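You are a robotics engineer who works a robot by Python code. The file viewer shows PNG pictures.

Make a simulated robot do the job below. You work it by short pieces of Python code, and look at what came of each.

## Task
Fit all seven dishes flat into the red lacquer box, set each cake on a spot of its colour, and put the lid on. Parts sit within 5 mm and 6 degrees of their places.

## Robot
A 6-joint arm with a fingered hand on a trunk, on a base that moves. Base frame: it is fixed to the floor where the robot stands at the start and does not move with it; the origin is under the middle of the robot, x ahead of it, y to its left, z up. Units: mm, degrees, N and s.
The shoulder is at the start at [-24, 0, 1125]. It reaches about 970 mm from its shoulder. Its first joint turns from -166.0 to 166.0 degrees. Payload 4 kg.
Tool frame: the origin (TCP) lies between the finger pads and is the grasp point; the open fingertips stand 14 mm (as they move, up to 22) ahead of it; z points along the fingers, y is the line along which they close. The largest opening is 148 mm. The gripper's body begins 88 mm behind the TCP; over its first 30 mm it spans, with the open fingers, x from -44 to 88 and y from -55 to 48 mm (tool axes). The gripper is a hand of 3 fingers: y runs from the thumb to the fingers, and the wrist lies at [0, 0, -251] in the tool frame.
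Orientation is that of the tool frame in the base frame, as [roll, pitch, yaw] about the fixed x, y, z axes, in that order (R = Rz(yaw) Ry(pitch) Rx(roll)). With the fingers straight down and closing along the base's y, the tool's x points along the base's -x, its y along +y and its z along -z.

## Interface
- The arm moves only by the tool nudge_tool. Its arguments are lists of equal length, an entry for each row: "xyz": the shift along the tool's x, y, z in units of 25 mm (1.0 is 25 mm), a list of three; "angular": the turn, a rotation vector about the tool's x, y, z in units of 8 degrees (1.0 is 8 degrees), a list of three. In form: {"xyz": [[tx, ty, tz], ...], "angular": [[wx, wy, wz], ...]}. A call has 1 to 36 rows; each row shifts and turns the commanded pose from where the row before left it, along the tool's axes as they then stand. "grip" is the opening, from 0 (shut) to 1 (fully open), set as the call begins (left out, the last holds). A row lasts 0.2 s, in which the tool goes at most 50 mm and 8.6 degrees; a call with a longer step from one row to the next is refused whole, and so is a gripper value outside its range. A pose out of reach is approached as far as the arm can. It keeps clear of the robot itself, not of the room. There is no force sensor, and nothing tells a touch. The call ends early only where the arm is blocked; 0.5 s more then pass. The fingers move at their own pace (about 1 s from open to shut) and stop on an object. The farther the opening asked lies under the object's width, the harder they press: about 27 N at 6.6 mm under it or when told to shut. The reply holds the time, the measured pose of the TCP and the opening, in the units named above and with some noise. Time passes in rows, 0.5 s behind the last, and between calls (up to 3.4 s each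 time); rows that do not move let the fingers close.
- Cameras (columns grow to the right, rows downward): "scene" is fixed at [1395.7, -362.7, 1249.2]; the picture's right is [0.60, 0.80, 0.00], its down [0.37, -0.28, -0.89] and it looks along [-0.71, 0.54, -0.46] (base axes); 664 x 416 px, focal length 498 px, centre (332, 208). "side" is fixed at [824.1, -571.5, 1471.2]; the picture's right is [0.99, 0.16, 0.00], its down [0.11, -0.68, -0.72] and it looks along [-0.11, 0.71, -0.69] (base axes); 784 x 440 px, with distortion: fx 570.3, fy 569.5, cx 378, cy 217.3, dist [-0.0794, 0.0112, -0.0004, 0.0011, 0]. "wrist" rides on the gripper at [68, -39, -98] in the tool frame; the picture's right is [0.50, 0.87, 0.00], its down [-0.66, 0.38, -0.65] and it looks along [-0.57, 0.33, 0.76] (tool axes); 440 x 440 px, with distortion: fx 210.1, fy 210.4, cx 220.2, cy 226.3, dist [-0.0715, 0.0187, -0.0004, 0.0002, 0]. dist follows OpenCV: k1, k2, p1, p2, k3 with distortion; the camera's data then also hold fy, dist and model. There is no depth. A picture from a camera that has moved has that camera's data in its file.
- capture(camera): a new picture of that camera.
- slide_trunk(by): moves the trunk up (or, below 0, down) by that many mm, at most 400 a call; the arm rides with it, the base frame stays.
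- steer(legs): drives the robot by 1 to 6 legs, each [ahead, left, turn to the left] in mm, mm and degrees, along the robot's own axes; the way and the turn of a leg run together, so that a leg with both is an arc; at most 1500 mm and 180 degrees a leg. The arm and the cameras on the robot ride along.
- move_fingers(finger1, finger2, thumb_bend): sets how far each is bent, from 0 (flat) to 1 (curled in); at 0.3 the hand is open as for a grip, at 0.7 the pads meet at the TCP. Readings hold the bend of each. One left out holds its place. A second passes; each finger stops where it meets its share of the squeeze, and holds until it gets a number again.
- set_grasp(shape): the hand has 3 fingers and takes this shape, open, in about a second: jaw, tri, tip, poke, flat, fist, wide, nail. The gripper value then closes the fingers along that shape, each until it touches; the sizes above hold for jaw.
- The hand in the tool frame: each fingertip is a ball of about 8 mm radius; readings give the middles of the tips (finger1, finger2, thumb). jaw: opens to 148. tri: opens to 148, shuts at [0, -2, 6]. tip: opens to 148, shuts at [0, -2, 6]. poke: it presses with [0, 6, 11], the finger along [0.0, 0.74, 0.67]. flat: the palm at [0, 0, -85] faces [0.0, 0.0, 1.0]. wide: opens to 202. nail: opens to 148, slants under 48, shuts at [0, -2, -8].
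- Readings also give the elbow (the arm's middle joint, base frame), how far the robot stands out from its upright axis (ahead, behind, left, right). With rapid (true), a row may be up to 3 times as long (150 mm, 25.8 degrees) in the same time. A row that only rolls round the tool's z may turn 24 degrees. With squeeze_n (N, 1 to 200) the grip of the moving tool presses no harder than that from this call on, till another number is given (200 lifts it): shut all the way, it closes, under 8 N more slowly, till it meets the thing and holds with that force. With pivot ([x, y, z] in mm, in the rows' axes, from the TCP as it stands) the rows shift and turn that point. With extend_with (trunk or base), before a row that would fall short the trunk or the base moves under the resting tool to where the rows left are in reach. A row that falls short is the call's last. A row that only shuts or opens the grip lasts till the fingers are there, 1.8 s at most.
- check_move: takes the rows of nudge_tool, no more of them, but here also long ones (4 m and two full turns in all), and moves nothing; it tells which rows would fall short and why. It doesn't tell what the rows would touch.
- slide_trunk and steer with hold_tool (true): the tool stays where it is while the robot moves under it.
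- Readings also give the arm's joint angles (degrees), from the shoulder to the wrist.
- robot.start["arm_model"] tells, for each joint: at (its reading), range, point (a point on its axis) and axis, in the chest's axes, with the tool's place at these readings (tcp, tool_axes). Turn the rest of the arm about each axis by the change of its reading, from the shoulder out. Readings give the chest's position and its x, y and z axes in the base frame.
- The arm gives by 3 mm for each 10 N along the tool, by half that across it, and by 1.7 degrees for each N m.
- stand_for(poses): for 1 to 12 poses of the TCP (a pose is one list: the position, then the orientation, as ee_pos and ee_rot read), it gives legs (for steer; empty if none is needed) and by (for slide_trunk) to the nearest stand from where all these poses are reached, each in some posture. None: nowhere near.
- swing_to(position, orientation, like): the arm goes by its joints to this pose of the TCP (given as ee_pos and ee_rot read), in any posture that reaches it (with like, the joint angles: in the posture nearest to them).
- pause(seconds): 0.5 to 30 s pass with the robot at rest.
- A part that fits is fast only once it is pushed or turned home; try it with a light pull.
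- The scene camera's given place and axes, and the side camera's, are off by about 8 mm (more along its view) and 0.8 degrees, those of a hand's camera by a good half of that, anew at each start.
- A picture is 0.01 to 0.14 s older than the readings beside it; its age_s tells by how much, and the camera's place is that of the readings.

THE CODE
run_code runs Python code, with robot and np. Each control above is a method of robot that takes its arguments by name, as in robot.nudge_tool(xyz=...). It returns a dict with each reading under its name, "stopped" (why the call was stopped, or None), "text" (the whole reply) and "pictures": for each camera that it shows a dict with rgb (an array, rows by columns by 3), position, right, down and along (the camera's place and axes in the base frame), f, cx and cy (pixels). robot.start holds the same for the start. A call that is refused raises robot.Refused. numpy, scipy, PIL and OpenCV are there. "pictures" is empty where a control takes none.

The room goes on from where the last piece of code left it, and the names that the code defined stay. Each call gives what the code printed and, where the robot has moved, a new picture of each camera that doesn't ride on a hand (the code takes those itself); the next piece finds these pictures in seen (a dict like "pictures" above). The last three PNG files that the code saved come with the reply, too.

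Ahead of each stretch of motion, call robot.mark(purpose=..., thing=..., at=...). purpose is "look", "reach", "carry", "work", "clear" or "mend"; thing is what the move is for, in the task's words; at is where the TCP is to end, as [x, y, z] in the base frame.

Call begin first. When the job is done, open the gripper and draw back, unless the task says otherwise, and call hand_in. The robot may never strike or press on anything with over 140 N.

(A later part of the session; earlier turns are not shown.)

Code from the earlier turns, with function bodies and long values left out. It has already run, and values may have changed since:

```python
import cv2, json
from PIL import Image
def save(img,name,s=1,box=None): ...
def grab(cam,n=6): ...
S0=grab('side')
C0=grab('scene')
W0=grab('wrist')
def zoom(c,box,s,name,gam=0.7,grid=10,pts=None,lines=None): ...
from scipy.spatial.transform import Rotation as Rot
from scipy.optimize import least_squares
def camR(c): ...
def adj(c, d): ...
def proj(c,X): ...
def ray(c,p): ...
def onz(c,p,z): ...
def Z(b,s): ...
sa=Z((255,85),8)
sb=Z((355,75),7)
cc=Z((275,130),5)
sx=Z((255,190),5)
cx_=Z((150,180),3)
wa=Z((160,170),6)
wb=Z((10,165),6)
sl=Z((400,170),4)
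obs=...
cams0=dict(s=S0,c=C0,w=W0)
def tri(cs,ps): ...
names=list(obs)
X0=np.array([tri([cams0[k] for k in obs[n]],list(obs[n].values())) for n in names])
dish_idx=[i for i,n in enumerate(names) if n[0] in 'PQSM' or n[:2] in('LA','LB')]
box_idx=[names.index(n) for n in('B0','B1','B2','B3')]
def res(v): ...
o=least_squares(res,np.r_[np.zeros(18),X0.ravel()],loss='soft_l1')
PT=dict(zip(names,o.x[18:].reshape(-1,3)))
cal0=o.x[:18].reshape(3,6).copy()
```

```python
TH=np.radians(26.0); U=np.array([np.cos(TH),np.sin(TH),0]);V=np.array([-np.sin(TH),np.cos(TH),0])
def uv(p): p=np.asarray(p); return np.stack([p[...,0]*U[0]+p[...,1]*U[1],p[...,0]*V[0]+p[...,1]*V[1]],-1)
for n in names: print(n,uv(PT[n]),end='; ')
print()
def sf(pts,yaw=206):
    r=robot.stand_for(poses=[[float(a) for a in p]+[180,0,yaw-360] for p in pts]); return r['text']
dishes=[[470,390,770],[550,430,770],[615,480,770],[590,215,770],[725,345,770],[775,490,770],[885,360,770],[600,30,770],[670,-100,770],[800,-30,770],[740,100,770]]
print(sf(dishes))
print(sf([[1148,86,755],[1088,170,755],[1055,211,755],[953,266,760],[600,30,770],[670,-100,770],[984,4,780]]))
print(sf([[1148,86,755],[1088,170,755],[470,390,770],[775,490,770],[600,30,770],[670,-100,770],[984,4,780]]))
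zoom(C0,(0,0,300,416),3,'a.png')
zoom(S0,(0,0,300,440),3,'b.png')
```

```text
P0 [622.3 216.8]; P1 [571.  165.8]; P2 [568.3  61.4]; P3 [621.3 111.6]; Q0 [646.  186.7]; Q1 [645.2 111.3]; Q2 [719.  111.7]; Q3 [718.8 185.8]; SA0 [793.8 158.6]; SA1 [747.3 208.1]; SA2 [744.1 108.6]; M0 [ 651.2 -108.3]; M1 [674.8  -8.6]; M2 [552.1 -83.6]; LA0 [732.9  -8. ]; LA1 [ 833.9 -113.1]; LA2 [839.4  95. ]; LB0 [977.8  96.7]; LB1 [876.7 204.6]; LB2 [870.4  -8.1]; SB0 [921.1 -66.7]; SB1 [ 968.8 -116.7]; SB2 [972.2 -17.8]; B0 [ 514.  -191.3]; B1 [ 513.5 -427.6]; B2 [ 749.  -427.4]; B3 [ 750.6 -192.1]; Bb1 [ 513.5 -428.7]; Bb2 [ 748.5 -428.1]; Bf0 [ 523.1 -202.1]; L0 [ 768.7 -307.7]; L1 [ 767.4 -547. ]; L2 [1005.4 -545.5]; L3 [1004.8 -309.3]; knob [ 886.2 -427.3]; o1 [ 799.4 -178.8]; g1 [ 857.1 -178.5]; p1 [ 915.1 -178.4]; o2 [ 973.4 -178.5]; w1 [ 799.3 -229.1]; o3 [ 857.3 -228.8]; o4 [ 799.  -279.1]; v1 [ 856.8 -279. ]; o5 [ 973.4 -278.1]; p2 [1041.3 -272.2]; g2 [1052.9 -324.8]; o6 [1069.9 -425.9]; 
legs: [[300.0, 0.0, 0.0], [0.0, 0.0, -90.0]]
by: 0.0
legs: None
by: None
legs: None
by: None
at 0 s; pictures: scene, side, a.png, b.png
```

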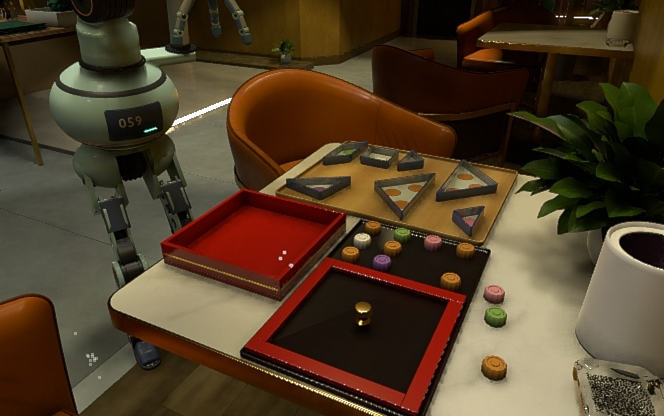

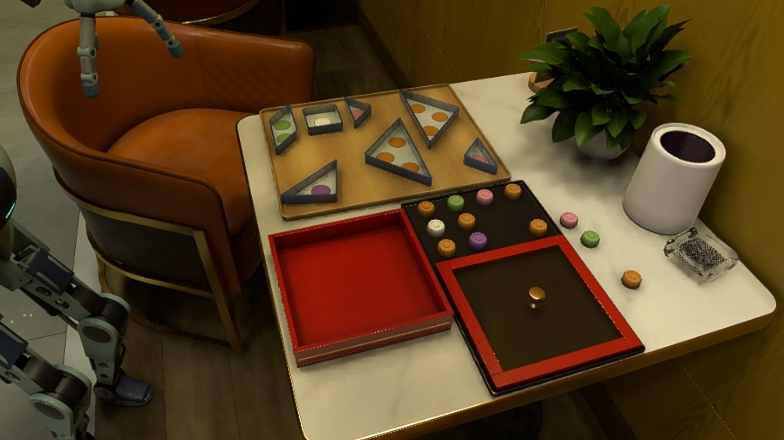

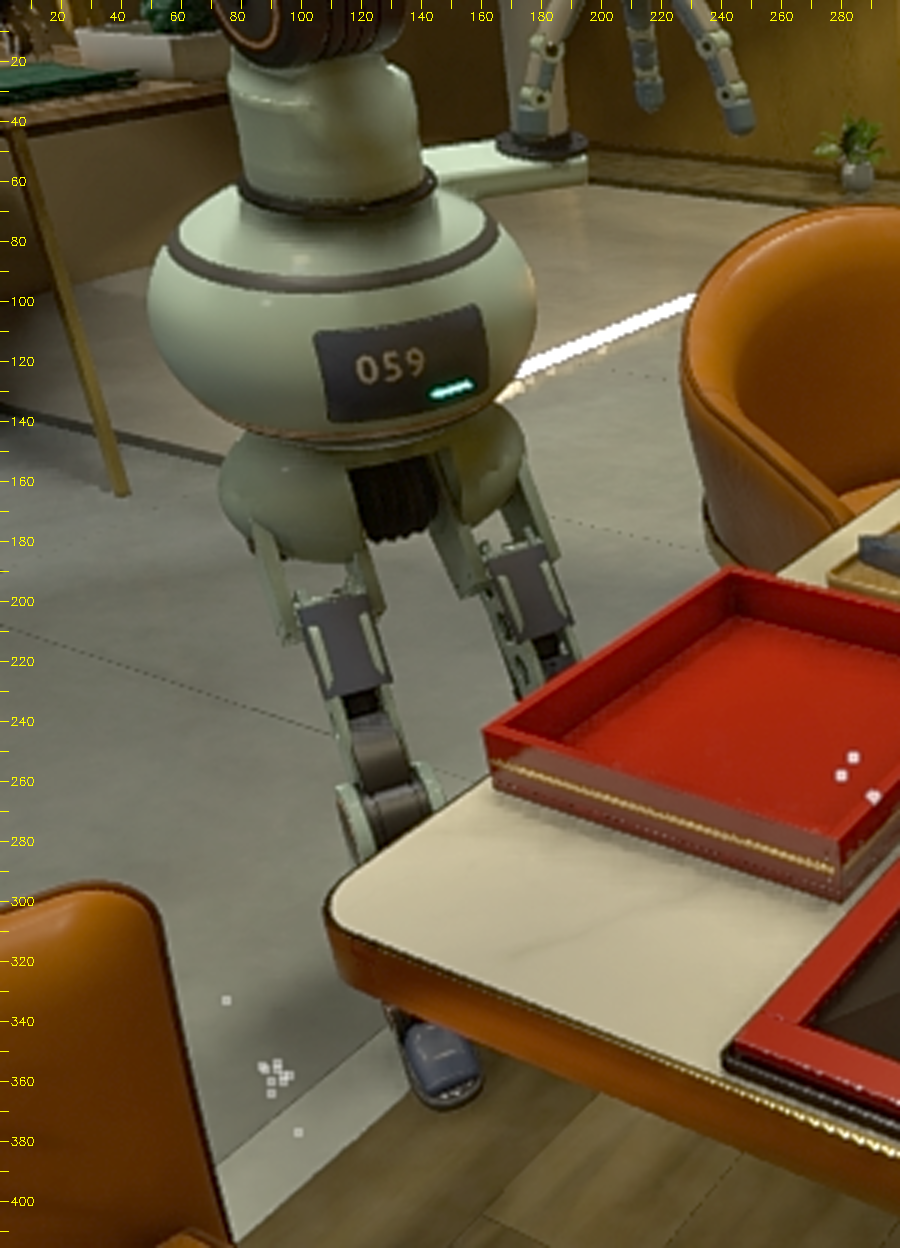

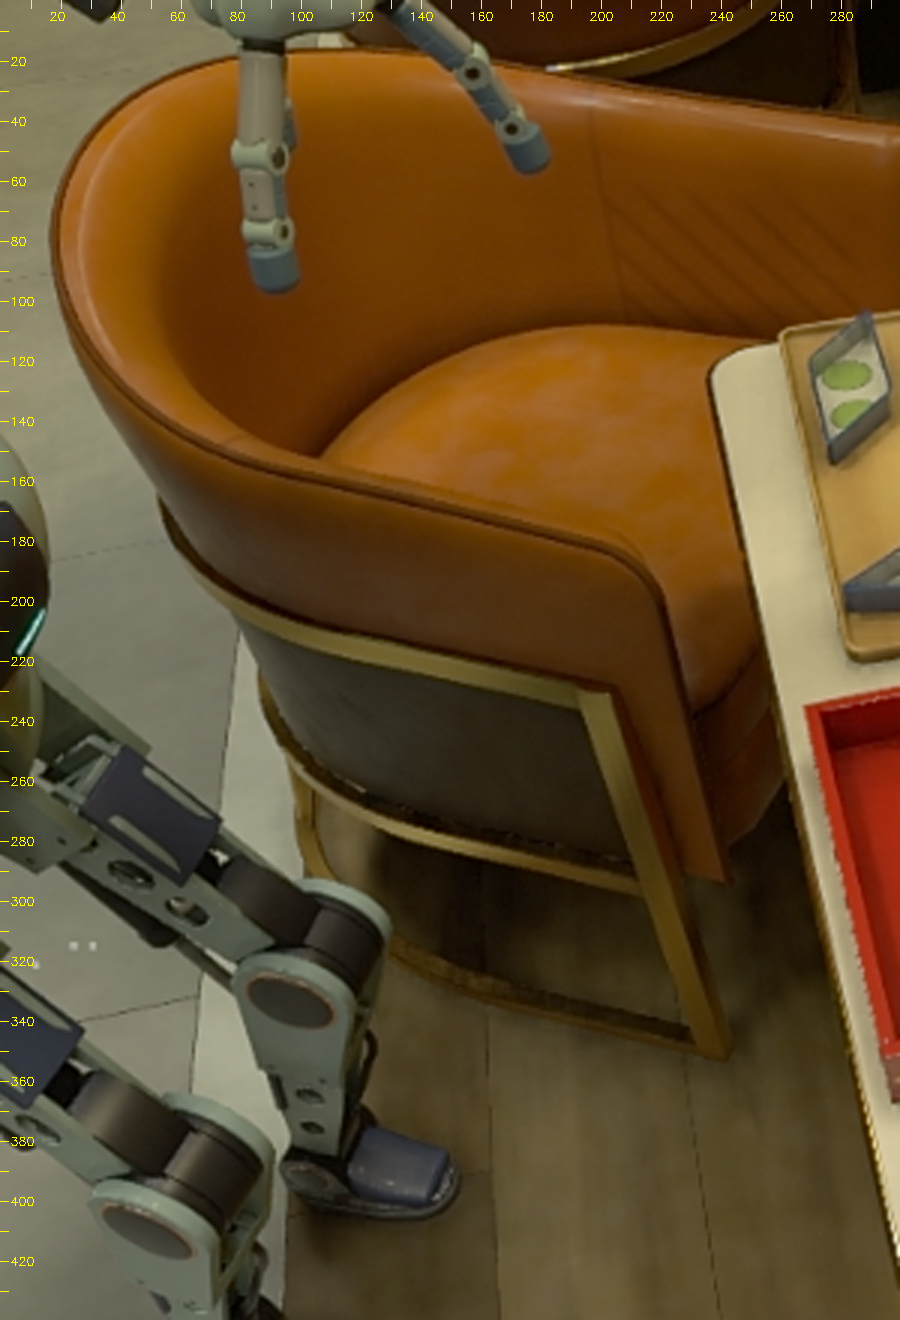

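```python
S=adj(S0,cal0[0]);C=adj(C0,cal0[1]);W=adj(W0,cal0[2])
def ortho(c,z,ur,vr,s=1.0,gam=.7,frame='uv'):
    # picture: u up, v left
    us=np.arange(ur[1],ur[0],-1/s); vs=np.arange(vr[1],vr[0],-1/s)
    VV,UU=np.meshgrid(vs,us)
    X=UU[...,None]*U+VV[...,None]*V+np.array([0,0,z])
    p=proj(c,X).astype(np.float32)
    q=(X-c['position'])@camR(c); bad=(q[...,2]<1)|(np.hypot(q[...,0],q[...,1])>1.9*q[...,2])
    p[bad]=-10
    im=cv2.remap(c['rgb'],p[...,0],p[...,1],cv2.INTER_CUBIC)
    return (255*(im/255.)**gam).astype(np.uint8)
def gridon(im,ur,vr,s,step):
    im=im.copy()
    for u in range(int(np.ceil(ur[0]/step))*step,int(ur[1]),step):
        y=int((ur[1]-u)*s); cv2.line(im,(0,y),(im.shape[1],y),(0,255,255),1) if step>=100 else cv2.line(im,(0,y),(8,y),(0,255,255),1); cv2.putText(im,str(u),(2,y-2),0,.4,(255,255,0),1)
    for v in range(int(np.ceil(vr[0]/step))*step,int(vr[1]),step):
        x=int((vr[1]-v)*s); cv2.line(im,(x,0),(x,im.shape[0]),(0,255,255),1) if step>=100 else cv2.line(im,(x,0),(x,8),(0,255,255),1); cv2.putText(im,str(v),(x+2,18),0,.4,(255,255,0),1)
    return im
ur=(-300,1300);vr=(-1000,700)
a=np.hstack([gridon(ortho(c,0,ur,vr,.45),ur,vr,.45,200) for c in (S,W)]);Image.fromarray(a).save('a.png')
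ur=(100,1300);vr=(-800,500)
a=np.hstack([gridon(ortho(c,750,ur,vr,.6),ur,vr,.6,100) for c in (S,W)]);Image.fromarray(a).save('b.png')
ca=Z((0,0),3)
for n,ps,pc in (('Lknee front',ca(385,930),None),):
    pass
print('logo light',tri([S,C],[ca(32,632),ca(452,388)]))
print('R knee top',tri([S,C],[ca(228,1130),ca(390,800)]))
print('chairL arm front',tri([S,W],[ca(625,555),np.array([258.,107])]))
print('chairR corner',tri([C,W],[ca(140,900),np.array([63.,66])]))
print('L toe',onz(S,ca(460,1180),20),'R toe',onz(C,ca(450,1108),10))
for p in [(148,300),(537,310),(340,440),(330,205)]:
    d=ray(C,ca(*p)); t=((np.array([-90,0,0])-C['position'])@np.r_[d[:2],0])/(d[:2]@d[:2]); print(p,C['position']+t*d)
```

```text
logo light [ 76.1  28.1 794.1]
R knee top [ 143.4 -105.4  451.9]
chairL arm front [319.7 224.7 696.5]
chairR corner [ 438.5 -278.1  587.1]
L toe [ 90.7 104.   20. ] R toe [  90.1 -117.8   10. ]
(148, 300) [-111.8 -166.4  866.9]
(537, 310) [-32.9 156.6 817.7]
(340, 440) [-98.  -36.3 706.9]
(330, 205) [-90.4  -1.5 931.7]
at 0 s; pictures: a.png, b.png
```

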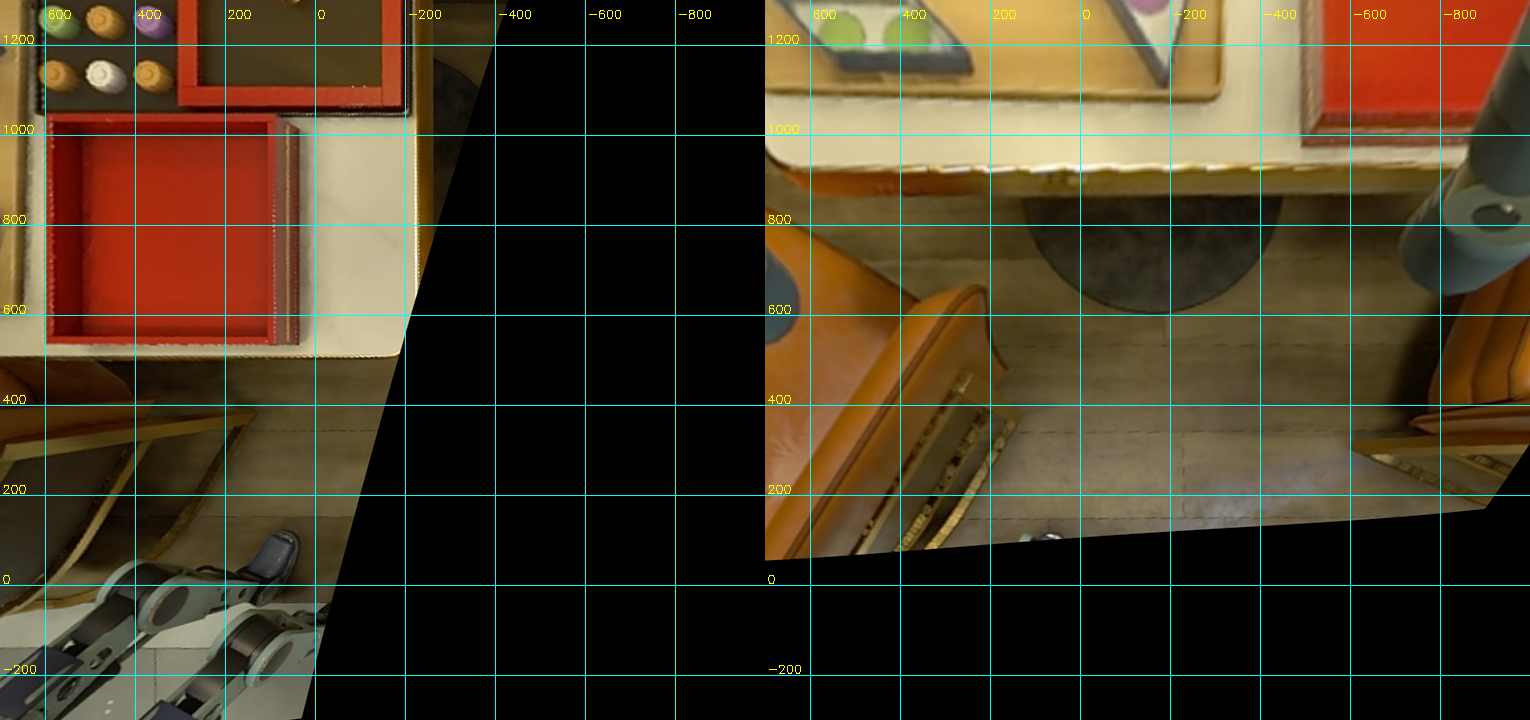

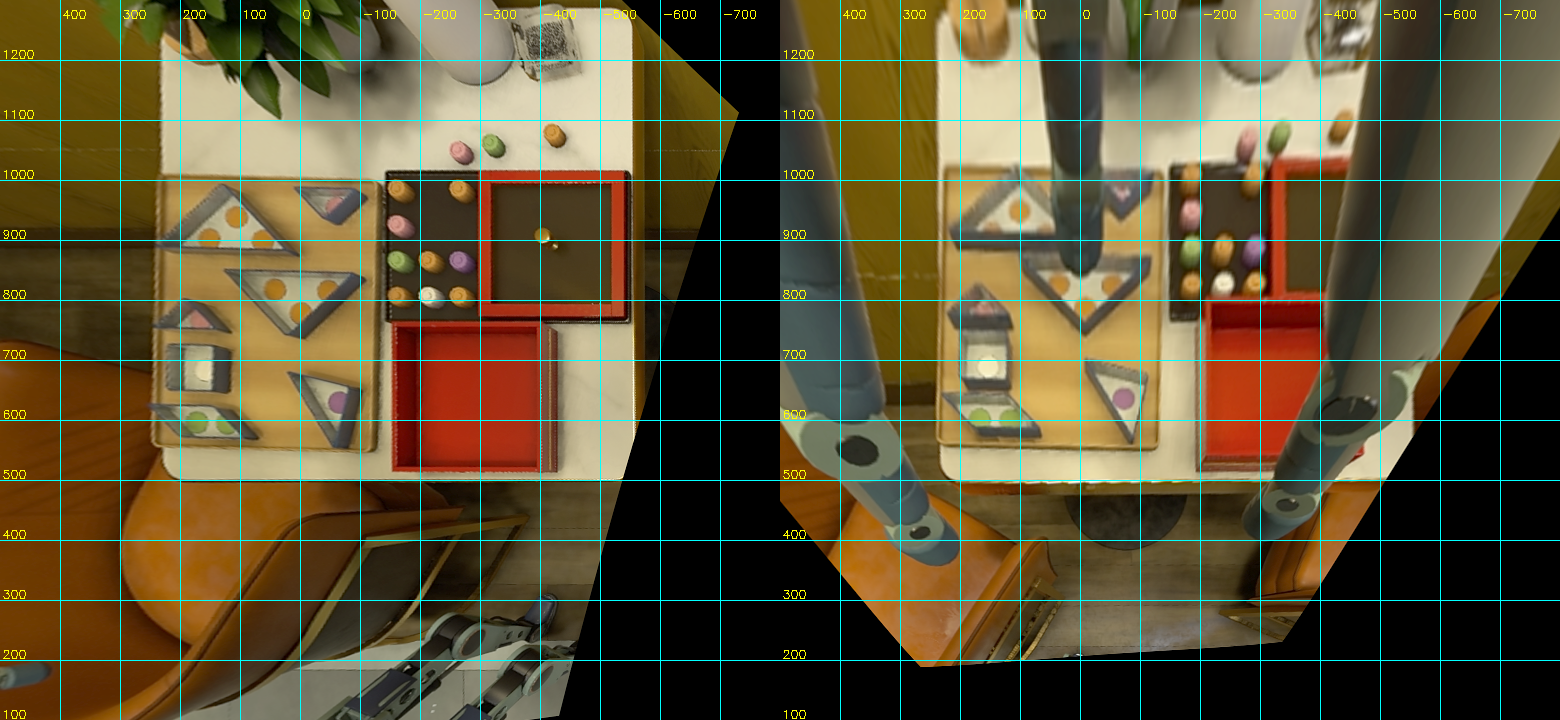

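```python
def XY(u,v,z=0): return u*U+v*V+np.array([0,0,z])
VIEWS=[]
def snap(tag,n=5,cams=('wrist','side','scene')):
    d={'tag':tag}
    for c in cams: d[c]=grab(c,n)
    d['state']=ST
    VIEWS.append(d); return d
ST=robot.start
VIEWS.append(dict(tag='start',wrist=W0,side=S0,scene=C0,state=ST))
t=XY(285,-170); a=np.radians(13); k=np.sin(a)/a
leg=[(t[0]*np.cos(a)+t[1]*np.sin(a))/k,(-t[0]*np.sin(a)+t[1]*np.cos(a))/k,26.0]
robot.mark(purpose='reach',thing='dishes',at=XY(605,-41,1056).tolist())
ST=robot.steer(legs=[[float(x) for x in leg]]); print(ST['text'])
d=snap('stand1')
zoom(d['wrist'],(0,0,440,440),2,'a.png',grid=0)
print(robot.capture(camera='wrist')['text'])
```

```text
time_s: 2.5
ee_pos: [560.3, 227.8, 1057.4]
ee_rot: [179.9, 0.1, -154.1]
opening: 147.8
shape: jaw
bend: [0.3, 0.3, 0.3]
fingertips: [[70.5, 40.6, 5.8], [-71.2, 41.4, 6.3], [-0.5, -81.7, 5.8]]
joint angles: [-22.1, -1.4, 0.0, 123.1, -3.7, 51.3, -65.7]
elbow: [373.6, 3.2, 1495.0]
trunk travel left (down, up): [-275.0, 42.0]
robot x, y, heading: [328.8, -29.4, 25.7]
stands out: [404.0, 278.0, 336.0, 260.0]
chest position: [280.4, -51.1, 1129.2]
chest axes: [[0.892, 0.4321, -0.1326], [-0.436, 0.9, 0.0001], [0.1194, 0.0577, 0.9912]]
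taken
at 3 s; pictures: scene, side, a.png
```

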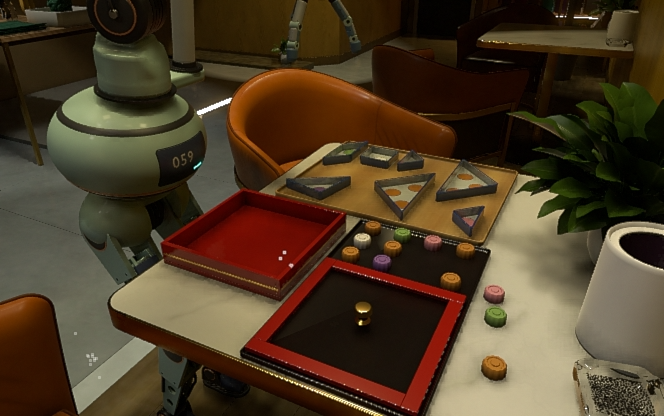

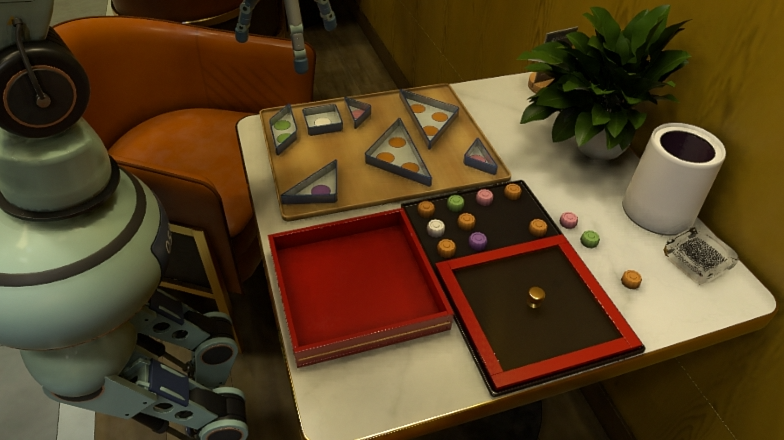

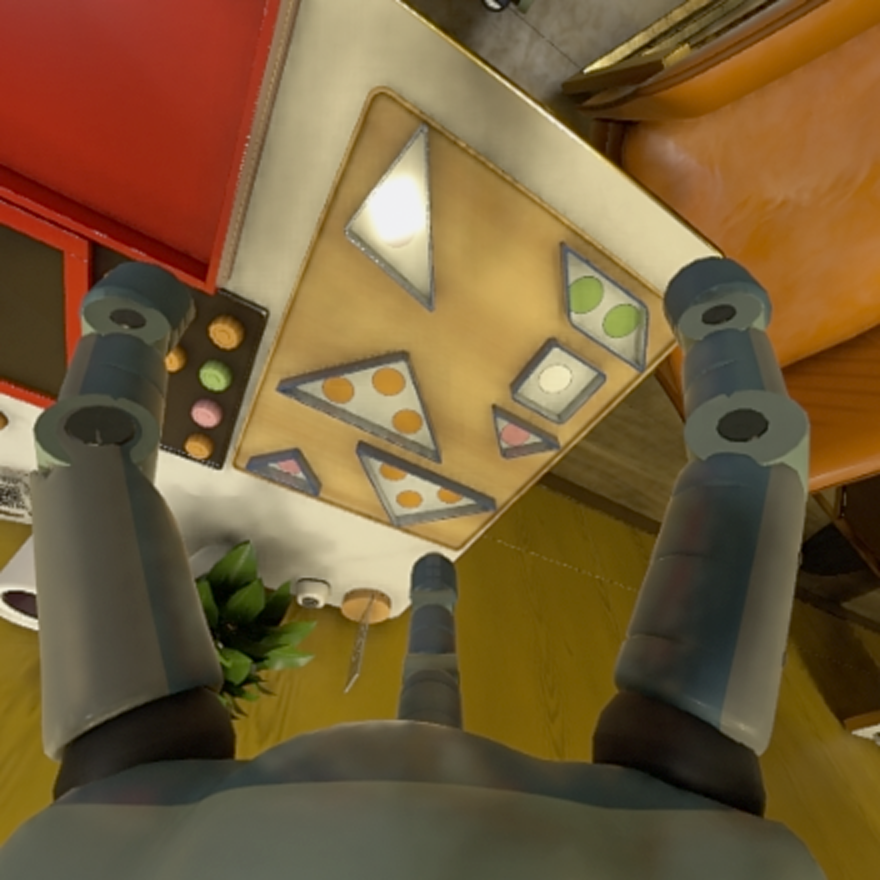

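```python
robot.mark(purpose='reach',thing='dishes',at=[560,228,957])
ST=robot.slide_trunk(by=-100); print(ST['text'])
d=snap('low')
zoom(d['wrist'],(0,0,440,440),2,'a.png',grid=0)
for i in range(4):
    c=robot.capture(camera='wrist')['pictures']['wrist']; print(c['position'],np.round(c['along'],4).tolist())
```

```text
time_s: 4.3
ee_pos: [558.7, 229.2, 957.9]
ee_rot: [180.0, -0.2, -154.1]
opening: 147.8
shape: jaw
bend: [0.3, 0.3, 0.3]
fingertips: [[70.5, 40.6, 5.8], [-71.2, 41.4, 6.3], [-0.5, -81.7, 5.8]]
joint angles: [-22.2, -2.6, 0.0, 120.6, -5.1, 52.3, -65.1]
elbow: [371.1, 0.1, 1389.3]
trunk travel left (down, up): [-175.0, 142.0]
robot x, y, heading: [329.1, -29.4, 25.8]
stands out: [403.0, 313.0, 336.0, 260.0]
chest position: [268.4, -57.1, 1030.9]
chest axes: [[0.8839, 0.4284, -0.1878], [-0.4362, 0.8999, 0.0], [0.169, 0.0819, 0.9822]]
[ 516.2  163.4 1055.5] [0.366, 0.5411, -0.7572]
[ 516.2  163.4 1055.5] [0.366, 0.5411, -0.7572]
[ 516.2  163.4 1055.5] [0.366, 0.5411, -0.7572]
[ 516.2  163.4 1055.5] [0.366, 0.5411, -0.7572]
at 4 s; pictures: scene, side, a.png
```

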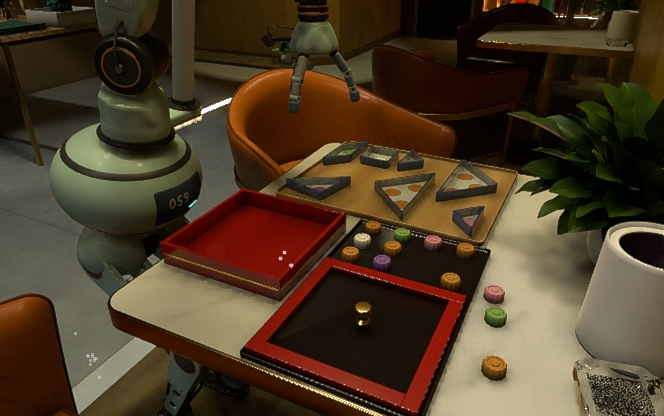

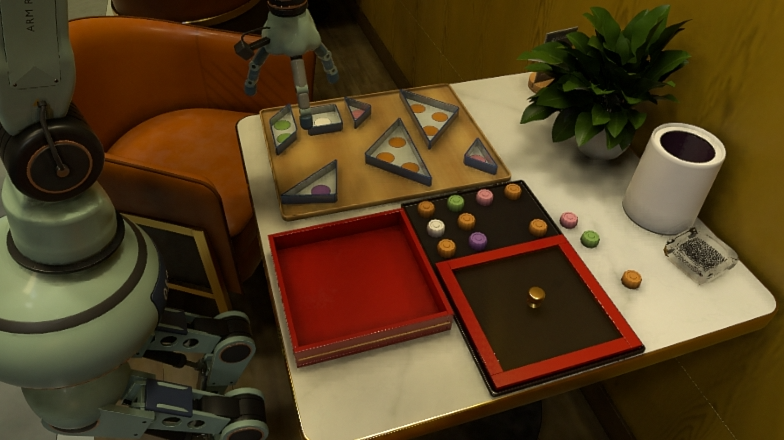

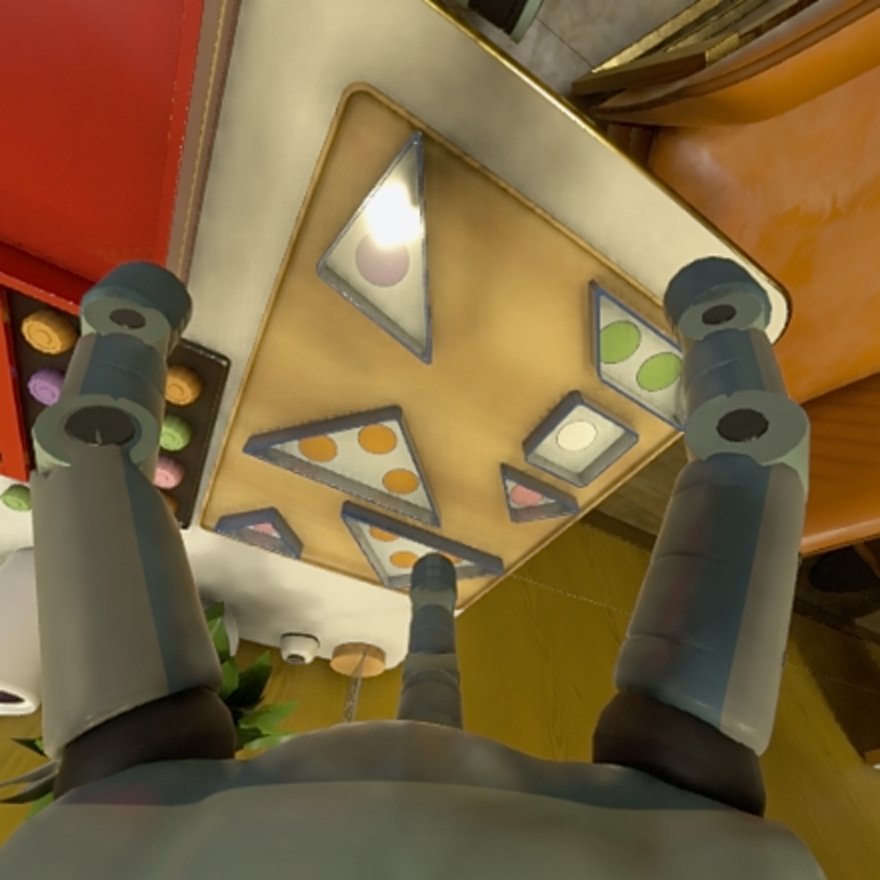

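```python
d=VIEWS[-1]
zoom(d['wrist'],(150,55,235,190),8,'a.png',gam=.8)
zoom(d['wrist'],(100,130,350,300),6,'b.png',gam=.8)
a=zoom(d['scene'],(250,0,380,125),6,None);b=zoom(d['side'],(225,0,355,125),6,None)
Image.fromarray(np.hstack([a,b])).save('c.png')
```

```text
at 4 s; pictures: a.png, b.png, c.png
```

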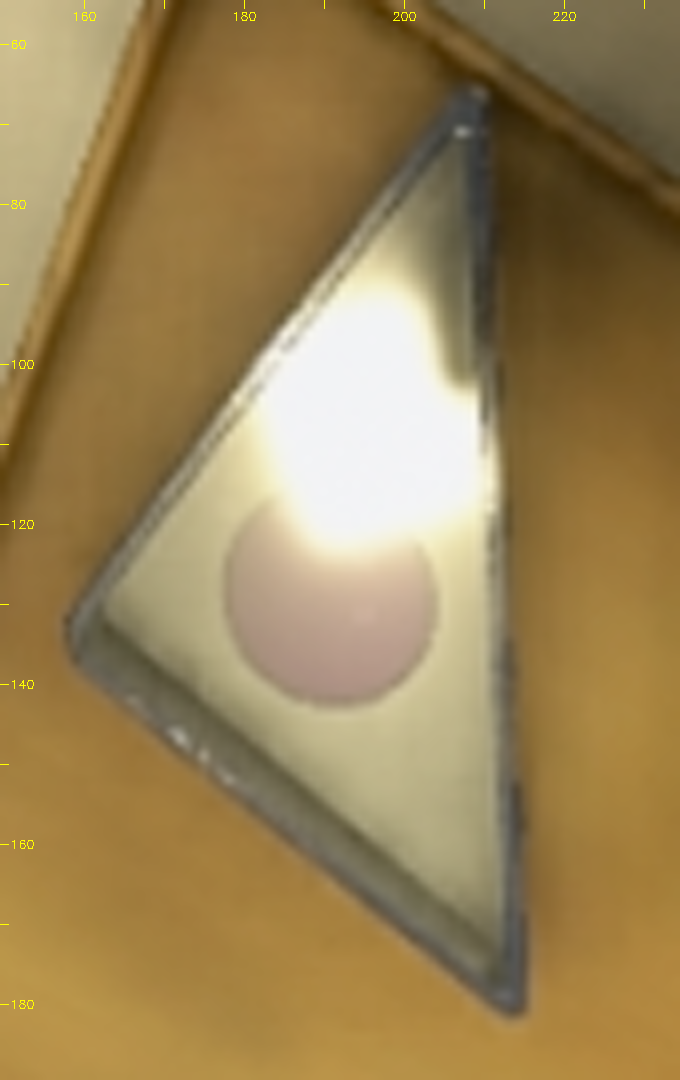

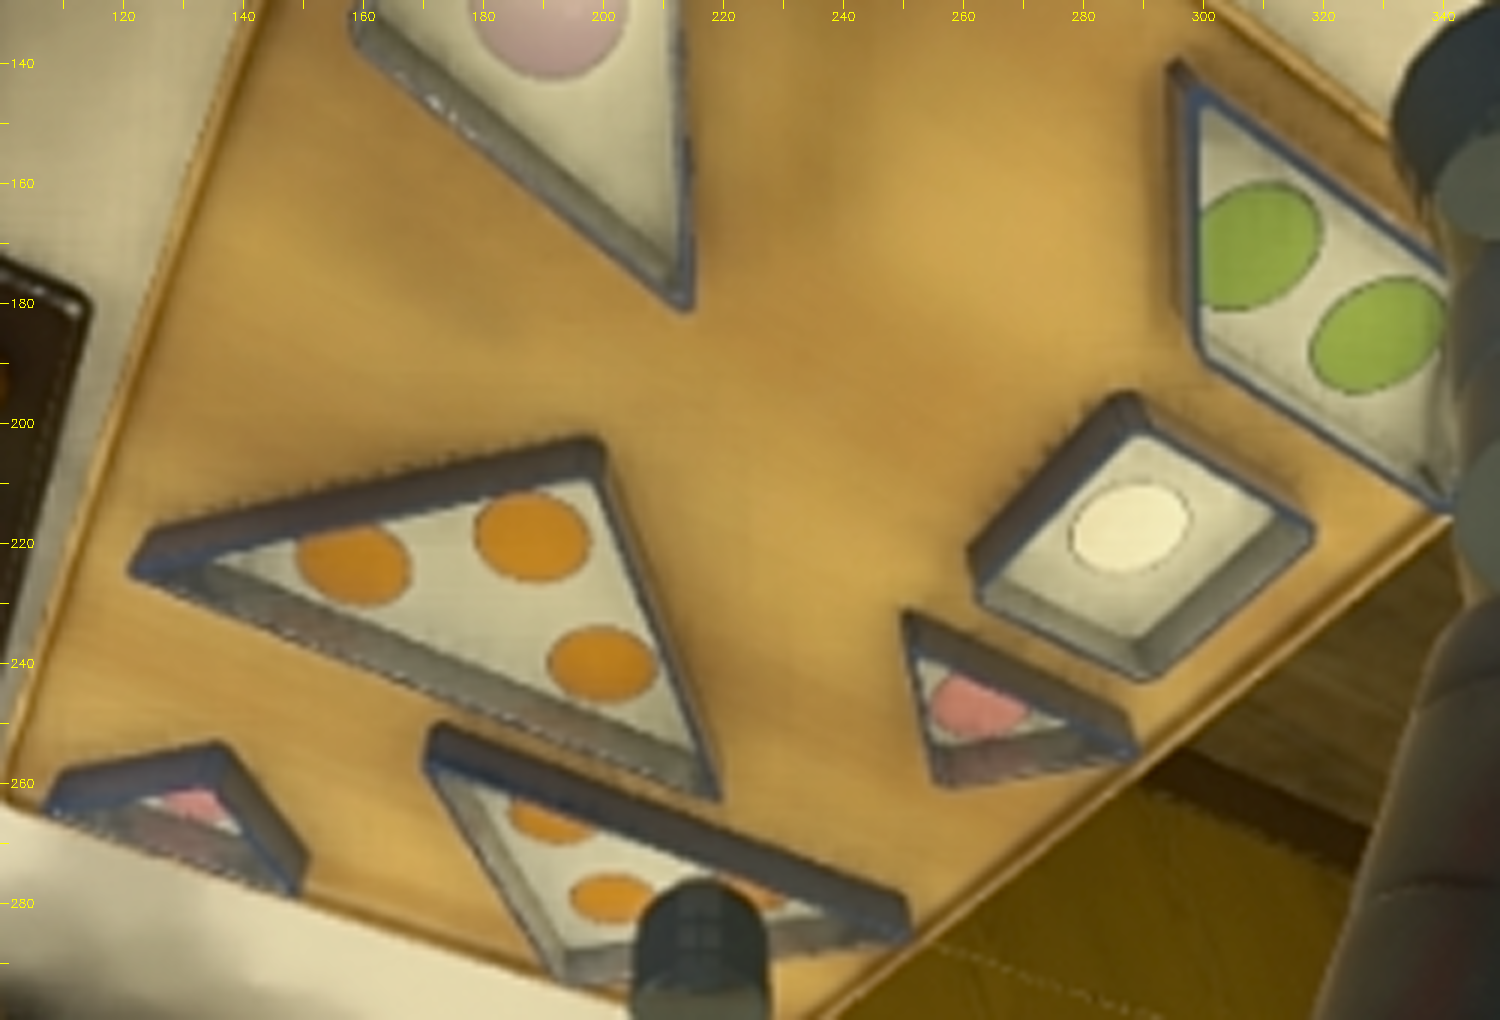

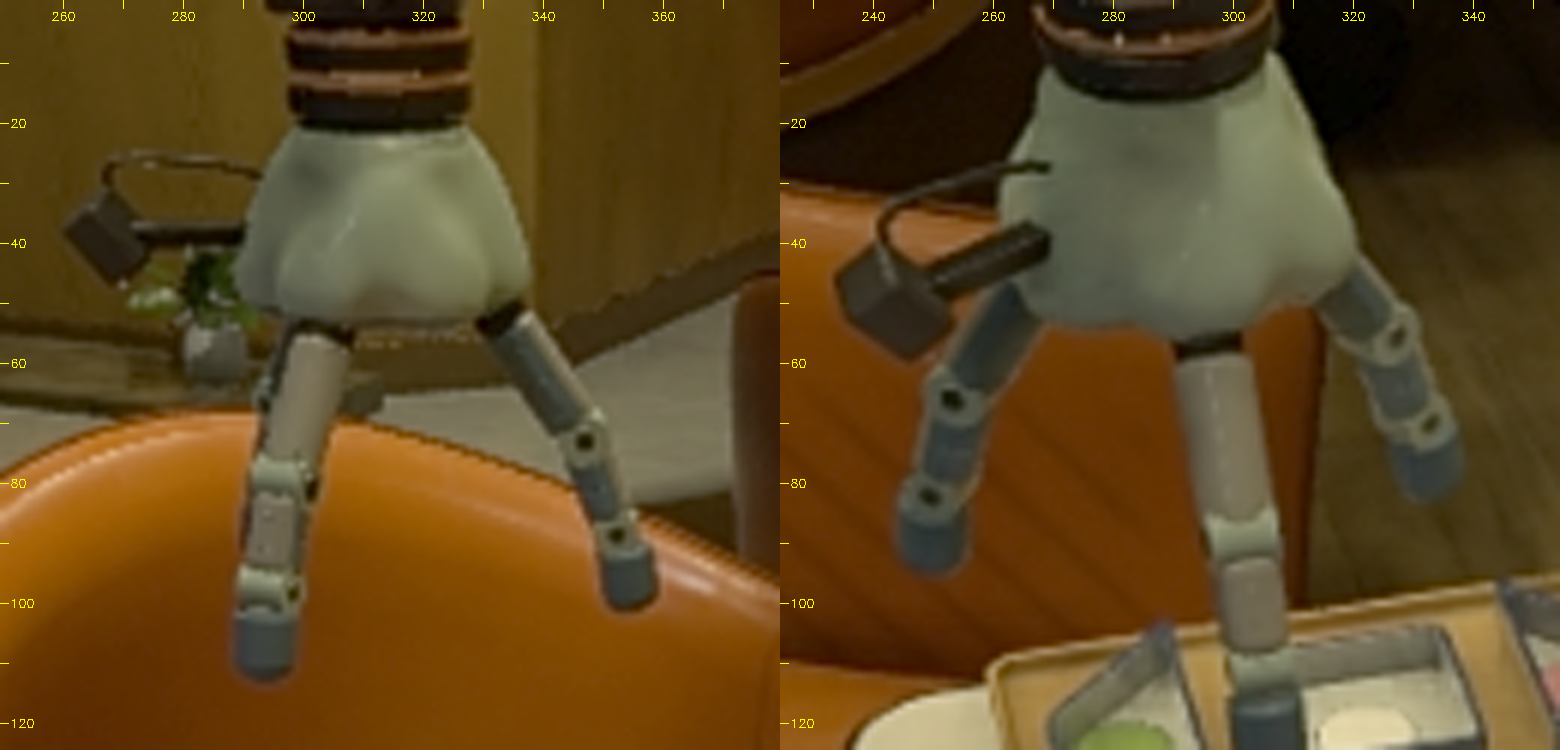

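```python
lib = r'''
from scipy.ndimage import map_coordinates, gaussian_filter
LAY={'LB':[(0,0),(2,2),(0,4)],'LA':[(0,4),(2,2),(4,4)],'M':[(2,0),(4,0),(4,2)],'SA':[(0,0),(2,0),(1,1)],'SB':[(2,2),(3,1),(3,3)],'Q':[(1,1),(2,0),(3,1),(2,2)],'P':[(3,1),(4,2),(4,4),(3,3)]}
LAY={k:np.array(v,float)-2 for k,v in LAY.items()}
def enorm(p):
    e=np.roll(p,-1,0)-p; e/=np.linalg.norm(e,axis=1)[:,None]; return np.stack([e[:,1],-e[:,0]],1)
def inset(p,g):
    n=enorm(p); m=np.roll(n,1,0); return p-g*(n+m)/(1+(n*m).sum(1))[:,None]
def cen(k):
    p=LAY[k]
    if len(p)==4: return p.mean(0)
    L=np.linalg.norm(np.roll(p,-1,0)-np.roll(p,1,0),axis=1); return (p*L[:,None]).sum(0)/L.sum()
CEN={k:cen(k) for k in LAY}
SQ=np.array([(-1,-1),(1,-1),(1,1),(-1,1)],float)
def Rp(p): # pose: x y z yaw tx ty (world tilts)
    return Rot.from_rotvec(np.radians([p[4],p[5],0])).as_matrix()@Rot.from_euler('z',p[3],degrees=True).as_matrix()
def shape(k,G):
    "outer, inner polygon, height, floor"
    if k=='box': return SQ*G['bo'][0],SQ*G['bi'][0],G['bh'][0],G['bf'][0]
    if k=='lid': return SQ*G['lo'][0],SQ*G['li'][0],G['lh'][0],G['lf'][0]
    p=(LAY[k]-CEN[k])*G['S'][0]/4; g=G['g'][0]+G['dg'+k][0]
    return inset(p,g),inset(p,g+G['t'][0]),G['h'][0],G['f'][0]
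def local_pts(k,G,kind,i,s):
    # kind 0 outer top,1 inner top,2 outer bottom,3 inner floor,4 spot
    o,n,h,f=shape(k,G); out=np.zeros((len(s),3)); N=len(o)
    for kk,(p,z) in enumerate(((o,h),(n,h),(o,0),(n,f))):
        m=kind==kk
        if m.any():
            out[m,:2]=p[i[m]]*(1-s[m,None])+p[(i[m]+1)%N]*s[m,None]; out[m,2]=z
    m=kind==4
    if m.any():
        sp=G['sp'+k].reshape(-1,2); a=2*np.pi*s[m]
        out[m,:2]=sp[i[m]]+G['rs'][0]*np.stack([np.cos(a),np.sin(a)],1); out[m,2]=f+G['sz'][0]
    return out
def world(pose,L): return L@Rp(pose).T+pose[:3]
def occluded(X,cpos,k,pose,G):
    o,n,h,f=shape(k,G); R=Rp(pose); A=(X-pose[:3])@R; c=(cpos-pose[:3])@R; D=c-A; Ln=np.linalg.norm(D,axis=1)
    occ=np.zeros(len(X),bool)
    for p in (o,n):
        nn=enorm(p)
        for j in range(len(p)):
            a=p[j];b=p[(j+1)%len(p)]; den=D[:,:2]@nn[j]; den=np.where(np.abs(den)<1e-9,1e-9,den)
            t=((a-A[:,:2])@nn[j])/den; Q=A+t[:,None]*D; s=(Q[:,:2]-a)@(b-a)/((b-a)@(b-a))
            occ|=(t*Ln>.8)&(t<1)&(s>-.01)&(s<1.01)&(Q[:,2]>0)&(Q[:,2]<h+1.2)
    if k!='lid':
        t=(f-A[:,2])/D[:,2]; Q=A+t[:,None]*D
        occ|=(t*Ln>.8)&(t<1)&(((Q[:,None,:2]-o[None])*enorm(o)[None]).sum(2)<0).all(1)
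    return occ
def tool_of(st):
    return np.array(st['ee_pos'],float),Rot.from_euler('xyz',st['ee_rot'],degrees=True).as_matrix()
def hand_caps(st):
    p,R=tool_of(st); caps=[]
    for tp,dr in zip(st['fingertips'],([.866,.5,0],[-.866,.5,0],[0,-1,0])):
        tp=np.array(tp,float);dr=np.array(dr); j2=tp+[0,0,-18]; b=dr*32+[0,0,-85]
        L=np.linalg.norm(j2-b); e=(j2-b)/L; nrm=dr-e*(e@dr); nrm/=np.linalg.norm(nrm)
        al=(L*L+50**2-33**2)/(2*L); al=min(al,50); j1=b+e*al+nrm*np.sqrt(max(50**2-al*al,0))
        caps+=[(tp,j2,11),(j2,j1,13),(j1,b,14)]
    caps=[(p+R@a,p+R@b,r) for a,b,r in caps]
    big=[(p+R@np.array([0,0,-128.]),p+R@np.array([0,0,-290.]),56),(p+R@np.array([0,0,-110.]),p+R@np.array([72,-42,-105.]),24),(p+R@np.array([0,0,-251.]),np.array(st['elbow'],float),65)]
    return caps,big
def cap_occ(X,cpos,caps):
    occ=np.zeros(len(X),bool); D=X-cpos; L=np.linalg.norm(D,axis=1); D=D/L[:,None]
    for a,b,r in caps:
        for s in np.linspace(0,1,int(np.linalg.norm(b-a)/r*2.5)+2):
            q=a+(b-a)*s-cpos; t=D@q; occ|=(t>0)&(t<L+r*.5)&(q@q-t*t<r*r)
    return occ
def samples(k,pose,G,c,step_px=2.5):
    o,n,h,f=shape(k,G); R=Rp(pose); cl=(c['position']-pose[:3])@R; nn=enorm(o)
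    step=step_px*np.linalg.norm(cl)/c['f']; K=[];I=[];Sx=[]
    for j in range(len(o)):
        do=(cl[:2]-o[j])@nn[j]; di=-(cl[:2]-n[j])@nn[j]
        px=lambda d,hh: abs(d)*hh/np.hypot(d,cl[2])*c['f']/np.linalg.norm(cl)
        kinds=[]
        if k=='lid': kinds=[0] if do<0 else []; kinds+=[1]
        else:
            if do<0: kinds.append(0)
            elif px(do,h)>2.5: kinds.append(2)
            if di<0: kinds.append(1)
            elif px(di,h-f)>2.5: kinds.append(3)
            if k=='box':
                if do>0 and px(do,h)>3: kinds.append(0)
                if di>0 and px(di,h-f)>3: kinds.append(1)
        for kd in kinds:
            p=o if kd in(0,2) else n; L=np.linalg.norm(p[(j+1)%len(p)]-p[j]); mg=(11 if kd in(0,2) else 5)/L
            s=np.linspace(mg,1-mg,max(3,int(L/step))); K+=[kd]*len(s);I+=[j]*len(s);Sx+=list(s)
    if 'sp'+k in G:
        for j in range(len(G['sp'+k])//2):
            s=np.arange(0,1,1/max(16,int(100/step))); K+=[4]*len(s);I+=[j]*len(s);Sx+=list(s)
    return np.array(K),np.array(I),np.array(Sx)
def measure(c,X,X2,rad):
    p=proj(c,X);t=proj(c,X2)-p;t/=np.linalg.norm(t,axis=1)[:,None]+1e-12;n=np.stack([-t[:,1],t[:,0]],1)
    if 'g32' not in c: c['g32']=(255*(np.maximum(c.get('f32',c['rgb']),0)/255.)**1.0).astype(np.float32)
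    ds=np.arange(-rad-1,rad+1.01,.2); prof=0
    for dt in(-1,0,1):
        q=p[:,None]+ds[None,:,None]*n[:,None]+dt*t[:,None]; q=q.astype(np.float32)
        prof=prof+cv2.remap(c['g32'],q[...,0],q[...,1],cv2.INTER_CUBIC)/3
    g=np.linalg.norm(prof[:,5:]-prof[:,:-5],axis=2); dm=(ds[5:]+ds[:-5])/2
    pk=np.zeros_like(g,bool); pk[:,1:-1]=(g[:,1:-1]>=g[:,:-2])&(g[:,1:-1]>g[:,2:])
    sc=g*pk*np.exp(-.5*(dm/(rad*.7))**2); j=np.clip(sc.argmax(1),1,len(dm)-2); r=np.arange(len(p))
    a,b,cc_=g[r,j-1],g[r,j],g[r,j+1]; off=dm[j]+.2*.5*(a-cc_)/np.minimum(a-2*b+cc_,-1e-6)
    H,Wd=c['rgb'].shape[:2]
    ok=(sc[r,j]>0)&(b>6)&(np.abs(off)<=rad)&(p[:,0]>3)&(p[:,1]>3)&(p[:,0]<Wd-4)&(p[:,1]<H-4)
    return p+off[:,None]*n,n,ok,b
def getcam(G,vi,cn):
    c=adj(VIEWS[vi][cn],G['cal'+cn])
    if cn=='wrist' and 'vw%d'%vi in G: c=adj(c,G['vw%d'%vi])
    return c
def collect(G,vi,cn,pm,rad,only=None,extra_occ=None):
    "pm: object -> name of its pose in G"
    c=getcam(G,vi,cn); caps,big=hand_caps(VIEWS[vi]['state']); out=[]
    if cn!='wrist': caps=caps+big
    else:
        p,R=tool_of(VIEWS[vi]['state']); caps=caps+[(p+R@np.array([0,0,-128.]),p+R@np.array([0,0,-130.]),48)]
    if extra_occ: caps=caps+extra_occ
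    for k,pn in pm.items():
        if only and k not in only: continue
        K,I,Sx=samples(k,G[pn],G,c)
        X=world(G[pn],local_pts(k,G,K,I,Sx));X2=world(G[pn],local_pts(k,G,K,I,Sx+1e-3))
        q=(X-c['position'])@camR(c)
        vis=~cap_occ(X,c['position'],caps)&(q[:,2]>10)&(np.hypot(q[:,0],q[:,1])<1.7*q[:,2])
        for k2,pn2 in pm.items(): vis&=~occluded(X,c['position'],k2,G[pn2],G)
        if vis.sum()<3: continue
        m,n,ok,b=measure(VIEWS[vi][cn].setdefault('_c',{}) or c,X[vis],X2[vis],rad) if False else measure(c,X[vis],X2[vis],rad)
        if ok.sum()<3: continue
        out.append(dict(vi=vi,cn=cn,k=k,pn=pn,K=K[vis][ok],I=I[vis][ok],S=Sx[vis][ok],m=m[ok],n=n[ok],w=np.clip(b[ok]/25,.3,1)))
    return out
def eres(G,ob,c=None):
    c=c or getcam(G,ob['vi'],ob['cn']); L=local_pts(ob['k'],G,ob['K'],ob['I'],ob['S']); X=world(G[ob['pn']],L)
    return ((proj(c,X)-ob['m'])*ob['n']).sum(1)
SHP=['S','g','t','h','f','rs','sz']
def deps(ob):
    k=ob['k']; d={'cal'+ob['cn'],ob['pn']}
    if ob['cn']=='wrist': d.add('vw%d'%ob['vi'])
    d|={'bo','bi','bh','bf'} if k=='box' else {'lo','li','lh','lf'} if k=='lid' else set(SHP)|{'dg'+k,'sp'+k}
    return d
def solve(G,obs,free,prior,iters=4,sig=.8,cs=.5):
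    "free: list of names; prior(G)->residual vector"
    off={};n=0
    for f in free: off[f]=n;n+=len(G[f])
    for it in range(iters):
        H=np.zeros((n,n));b=np.zeros(n)
        for ob in obs:
            c=getcam(G,ob['vi'],ob['cn']); r=eres(G,ob,c); cols=[];J=[]
            for f in deps(ob):
                if f not in off: continue
                cm=f.startswith('cal') or f.startswith('vw')
                for j in range(len(G[f])):
                    G[f][j]+=1e-3; J.append((eres(G,ob,None if cm else c)-r)/1e-3); G[f][j]-=1e-3; cols.append(off[f]+j)
            if not cols: continue
            J=np.array(J).T; w=ob['w']/(1+(r/cs)**2)/sig**2
            H[np.ix_(cols,cols)]+=J.T@(J*w[:,None]); b[cols]+=J.T@(w*r)
        r=prior(G);J=np.zeros((len(r),n))
        for f in free:
            for j in range(len(G[f])):
                G[f][j]+=1e-3; J[:,off[f]+j]=(prior(G)-r)/1e-3; G[f][j]-=1e-3
        H+=J.T@J+1e-3*np.eye(n); b+=J.T@r; dx=-np.linalg.solve(H,b)
        for f in free: G[f]=G[f]+dx[off[f]:off[f]+len(G[f])]
    sd=np.sqrt(np.diag(np.linalg.inv(H)))
    return {f:sd[off[f]:off[f]+len(G[f])] for f in free}
def wire(G,k,pose,c):
    o,n,h,f=shape(k,G); Ls=[]
    for p,z in((o,h),(n,h)):
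        q=np.vstack([np.linspace(p[j],p[(j+1)%len(p)],8) for j in range(len(p))]); Ls.append(proj(c,world(pose,np.c_[q,np.full(len(q),z)])))
    if 'sp'+k in G:
        for sp in G['sp'+k].reshape(-1,2):
            a=np.linspace(0,2*np.pi,30); Ls.append(proj(c,world(pose,np.c_[sp[0]+G['rs'][0]*np.cos(a),sp[1]+G['rs'][0]*np.sin(a),np.full(30,f+G['sz'][0])])))
    return Ls
def show(G,vi,cn,pm,box,s,name,obs=None,gam=.75):
    c=getcam(G,vi,cn); Ls=[]
    for k,pn in pm.items():
        if ((G[pn][:3]-c['position'])@camR(c))[2]>20: Ls+=wire(G,k,G[pn],c)
    im=zoom(c,box,s,None,lines=Ls,gam=gam)
    if obs:
        for ob in obs:
            if ob['vi']==vi and ob['cn']==cn:
                for m in ob['m']: cv2.circle(im,(int((m[0]-box[0]+.5)*s),int((m[1]-box[1]+.5)*s)),1,(255,0,255),-1)
    if name: Image.fromarray(im).save(name)
    return im
'''
exec(lib)
A=lambda *x:np.array(x,float)
G=dict(S=A(220),g=A(2),t=A(3),h=A(21),f=A(3),rs=A(17),sz=A(0.2),bo=A(118),bi=A(110),bh=A(38),bf=A(8),lo=A(118),li=A(98),lh=A(10),lf=A(5),
       calside=cal0[0].copy(),calscene=cal0[1].copy(),calwrist=cal0[2].copy(),zt=A(753))
yaw0=dict(LB=0,LA=-90,M=-13.3,SA=-90,SB=0,Q=45,P=0)
for k in LAY:
    G['dg'+k]=A(0); nn=4 if k in'PQ' else 3
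    pts=np.array([PT[k+str(i)][:2] for i in range(nn)])
    pose=A(0,0,753,26+yaw0[k],0,0); o=shape(k,G)[0]
    pose[:2]=pts.mean(0)-(Rp(pose)[:2,:2]@o.mean(0)); G['p'+k]=pose
G['pbox']=A(*np.mean([PT['B%d'%i][:2] for i in range(4)],0),751,26,0,0)
# spots from the side view
sp={'LA':[sb(296,472),sb(213,580),sb(387,650)],'LB':[sb(437,234),sb(594,293),sb(527,390)],'P':[sa(218,320),sa(245,427)],'Q':[sa(541,297)],'M':[sa(527,847)],'SA':[sa(835,232)],'SB':[sb(860,594)]}
for k,v in sp.items():
    X=onz(S,np.array(v),756); G['sp'+k]=((X-G['p'+k][:3])@Rp(G['p'+k]))[:,:2].ravel(); print(k,G['sp'+k])
PM={k:'p'+k for k in list(LAY)+['box']}
for i in range(3): G['vw%d'%i]=np.zeros(6)
show(G,2,'wrist',PM,(0,0,440,320),3,'a.png');show(G,1,'wrist',PM,(0,0,440,320),3,'b.png');show(G,0,'side',PM,(250,70,520,380),4,'c.png')
```

```text
LA [-43.3  21.6  -0.5 -17.6  43.7  20.1]
LB [-18.1  46.   18.4   0.8 -20.6 -42.7]
P [  0.1  25.5  -1.4 -25. ]
Q [0.9 1.1]
M [-0.5  1.5]
SA [0.2 1.5]
SB [3.3 1.1]
at 4 s; pictures: a.png, b.png, c.png
```

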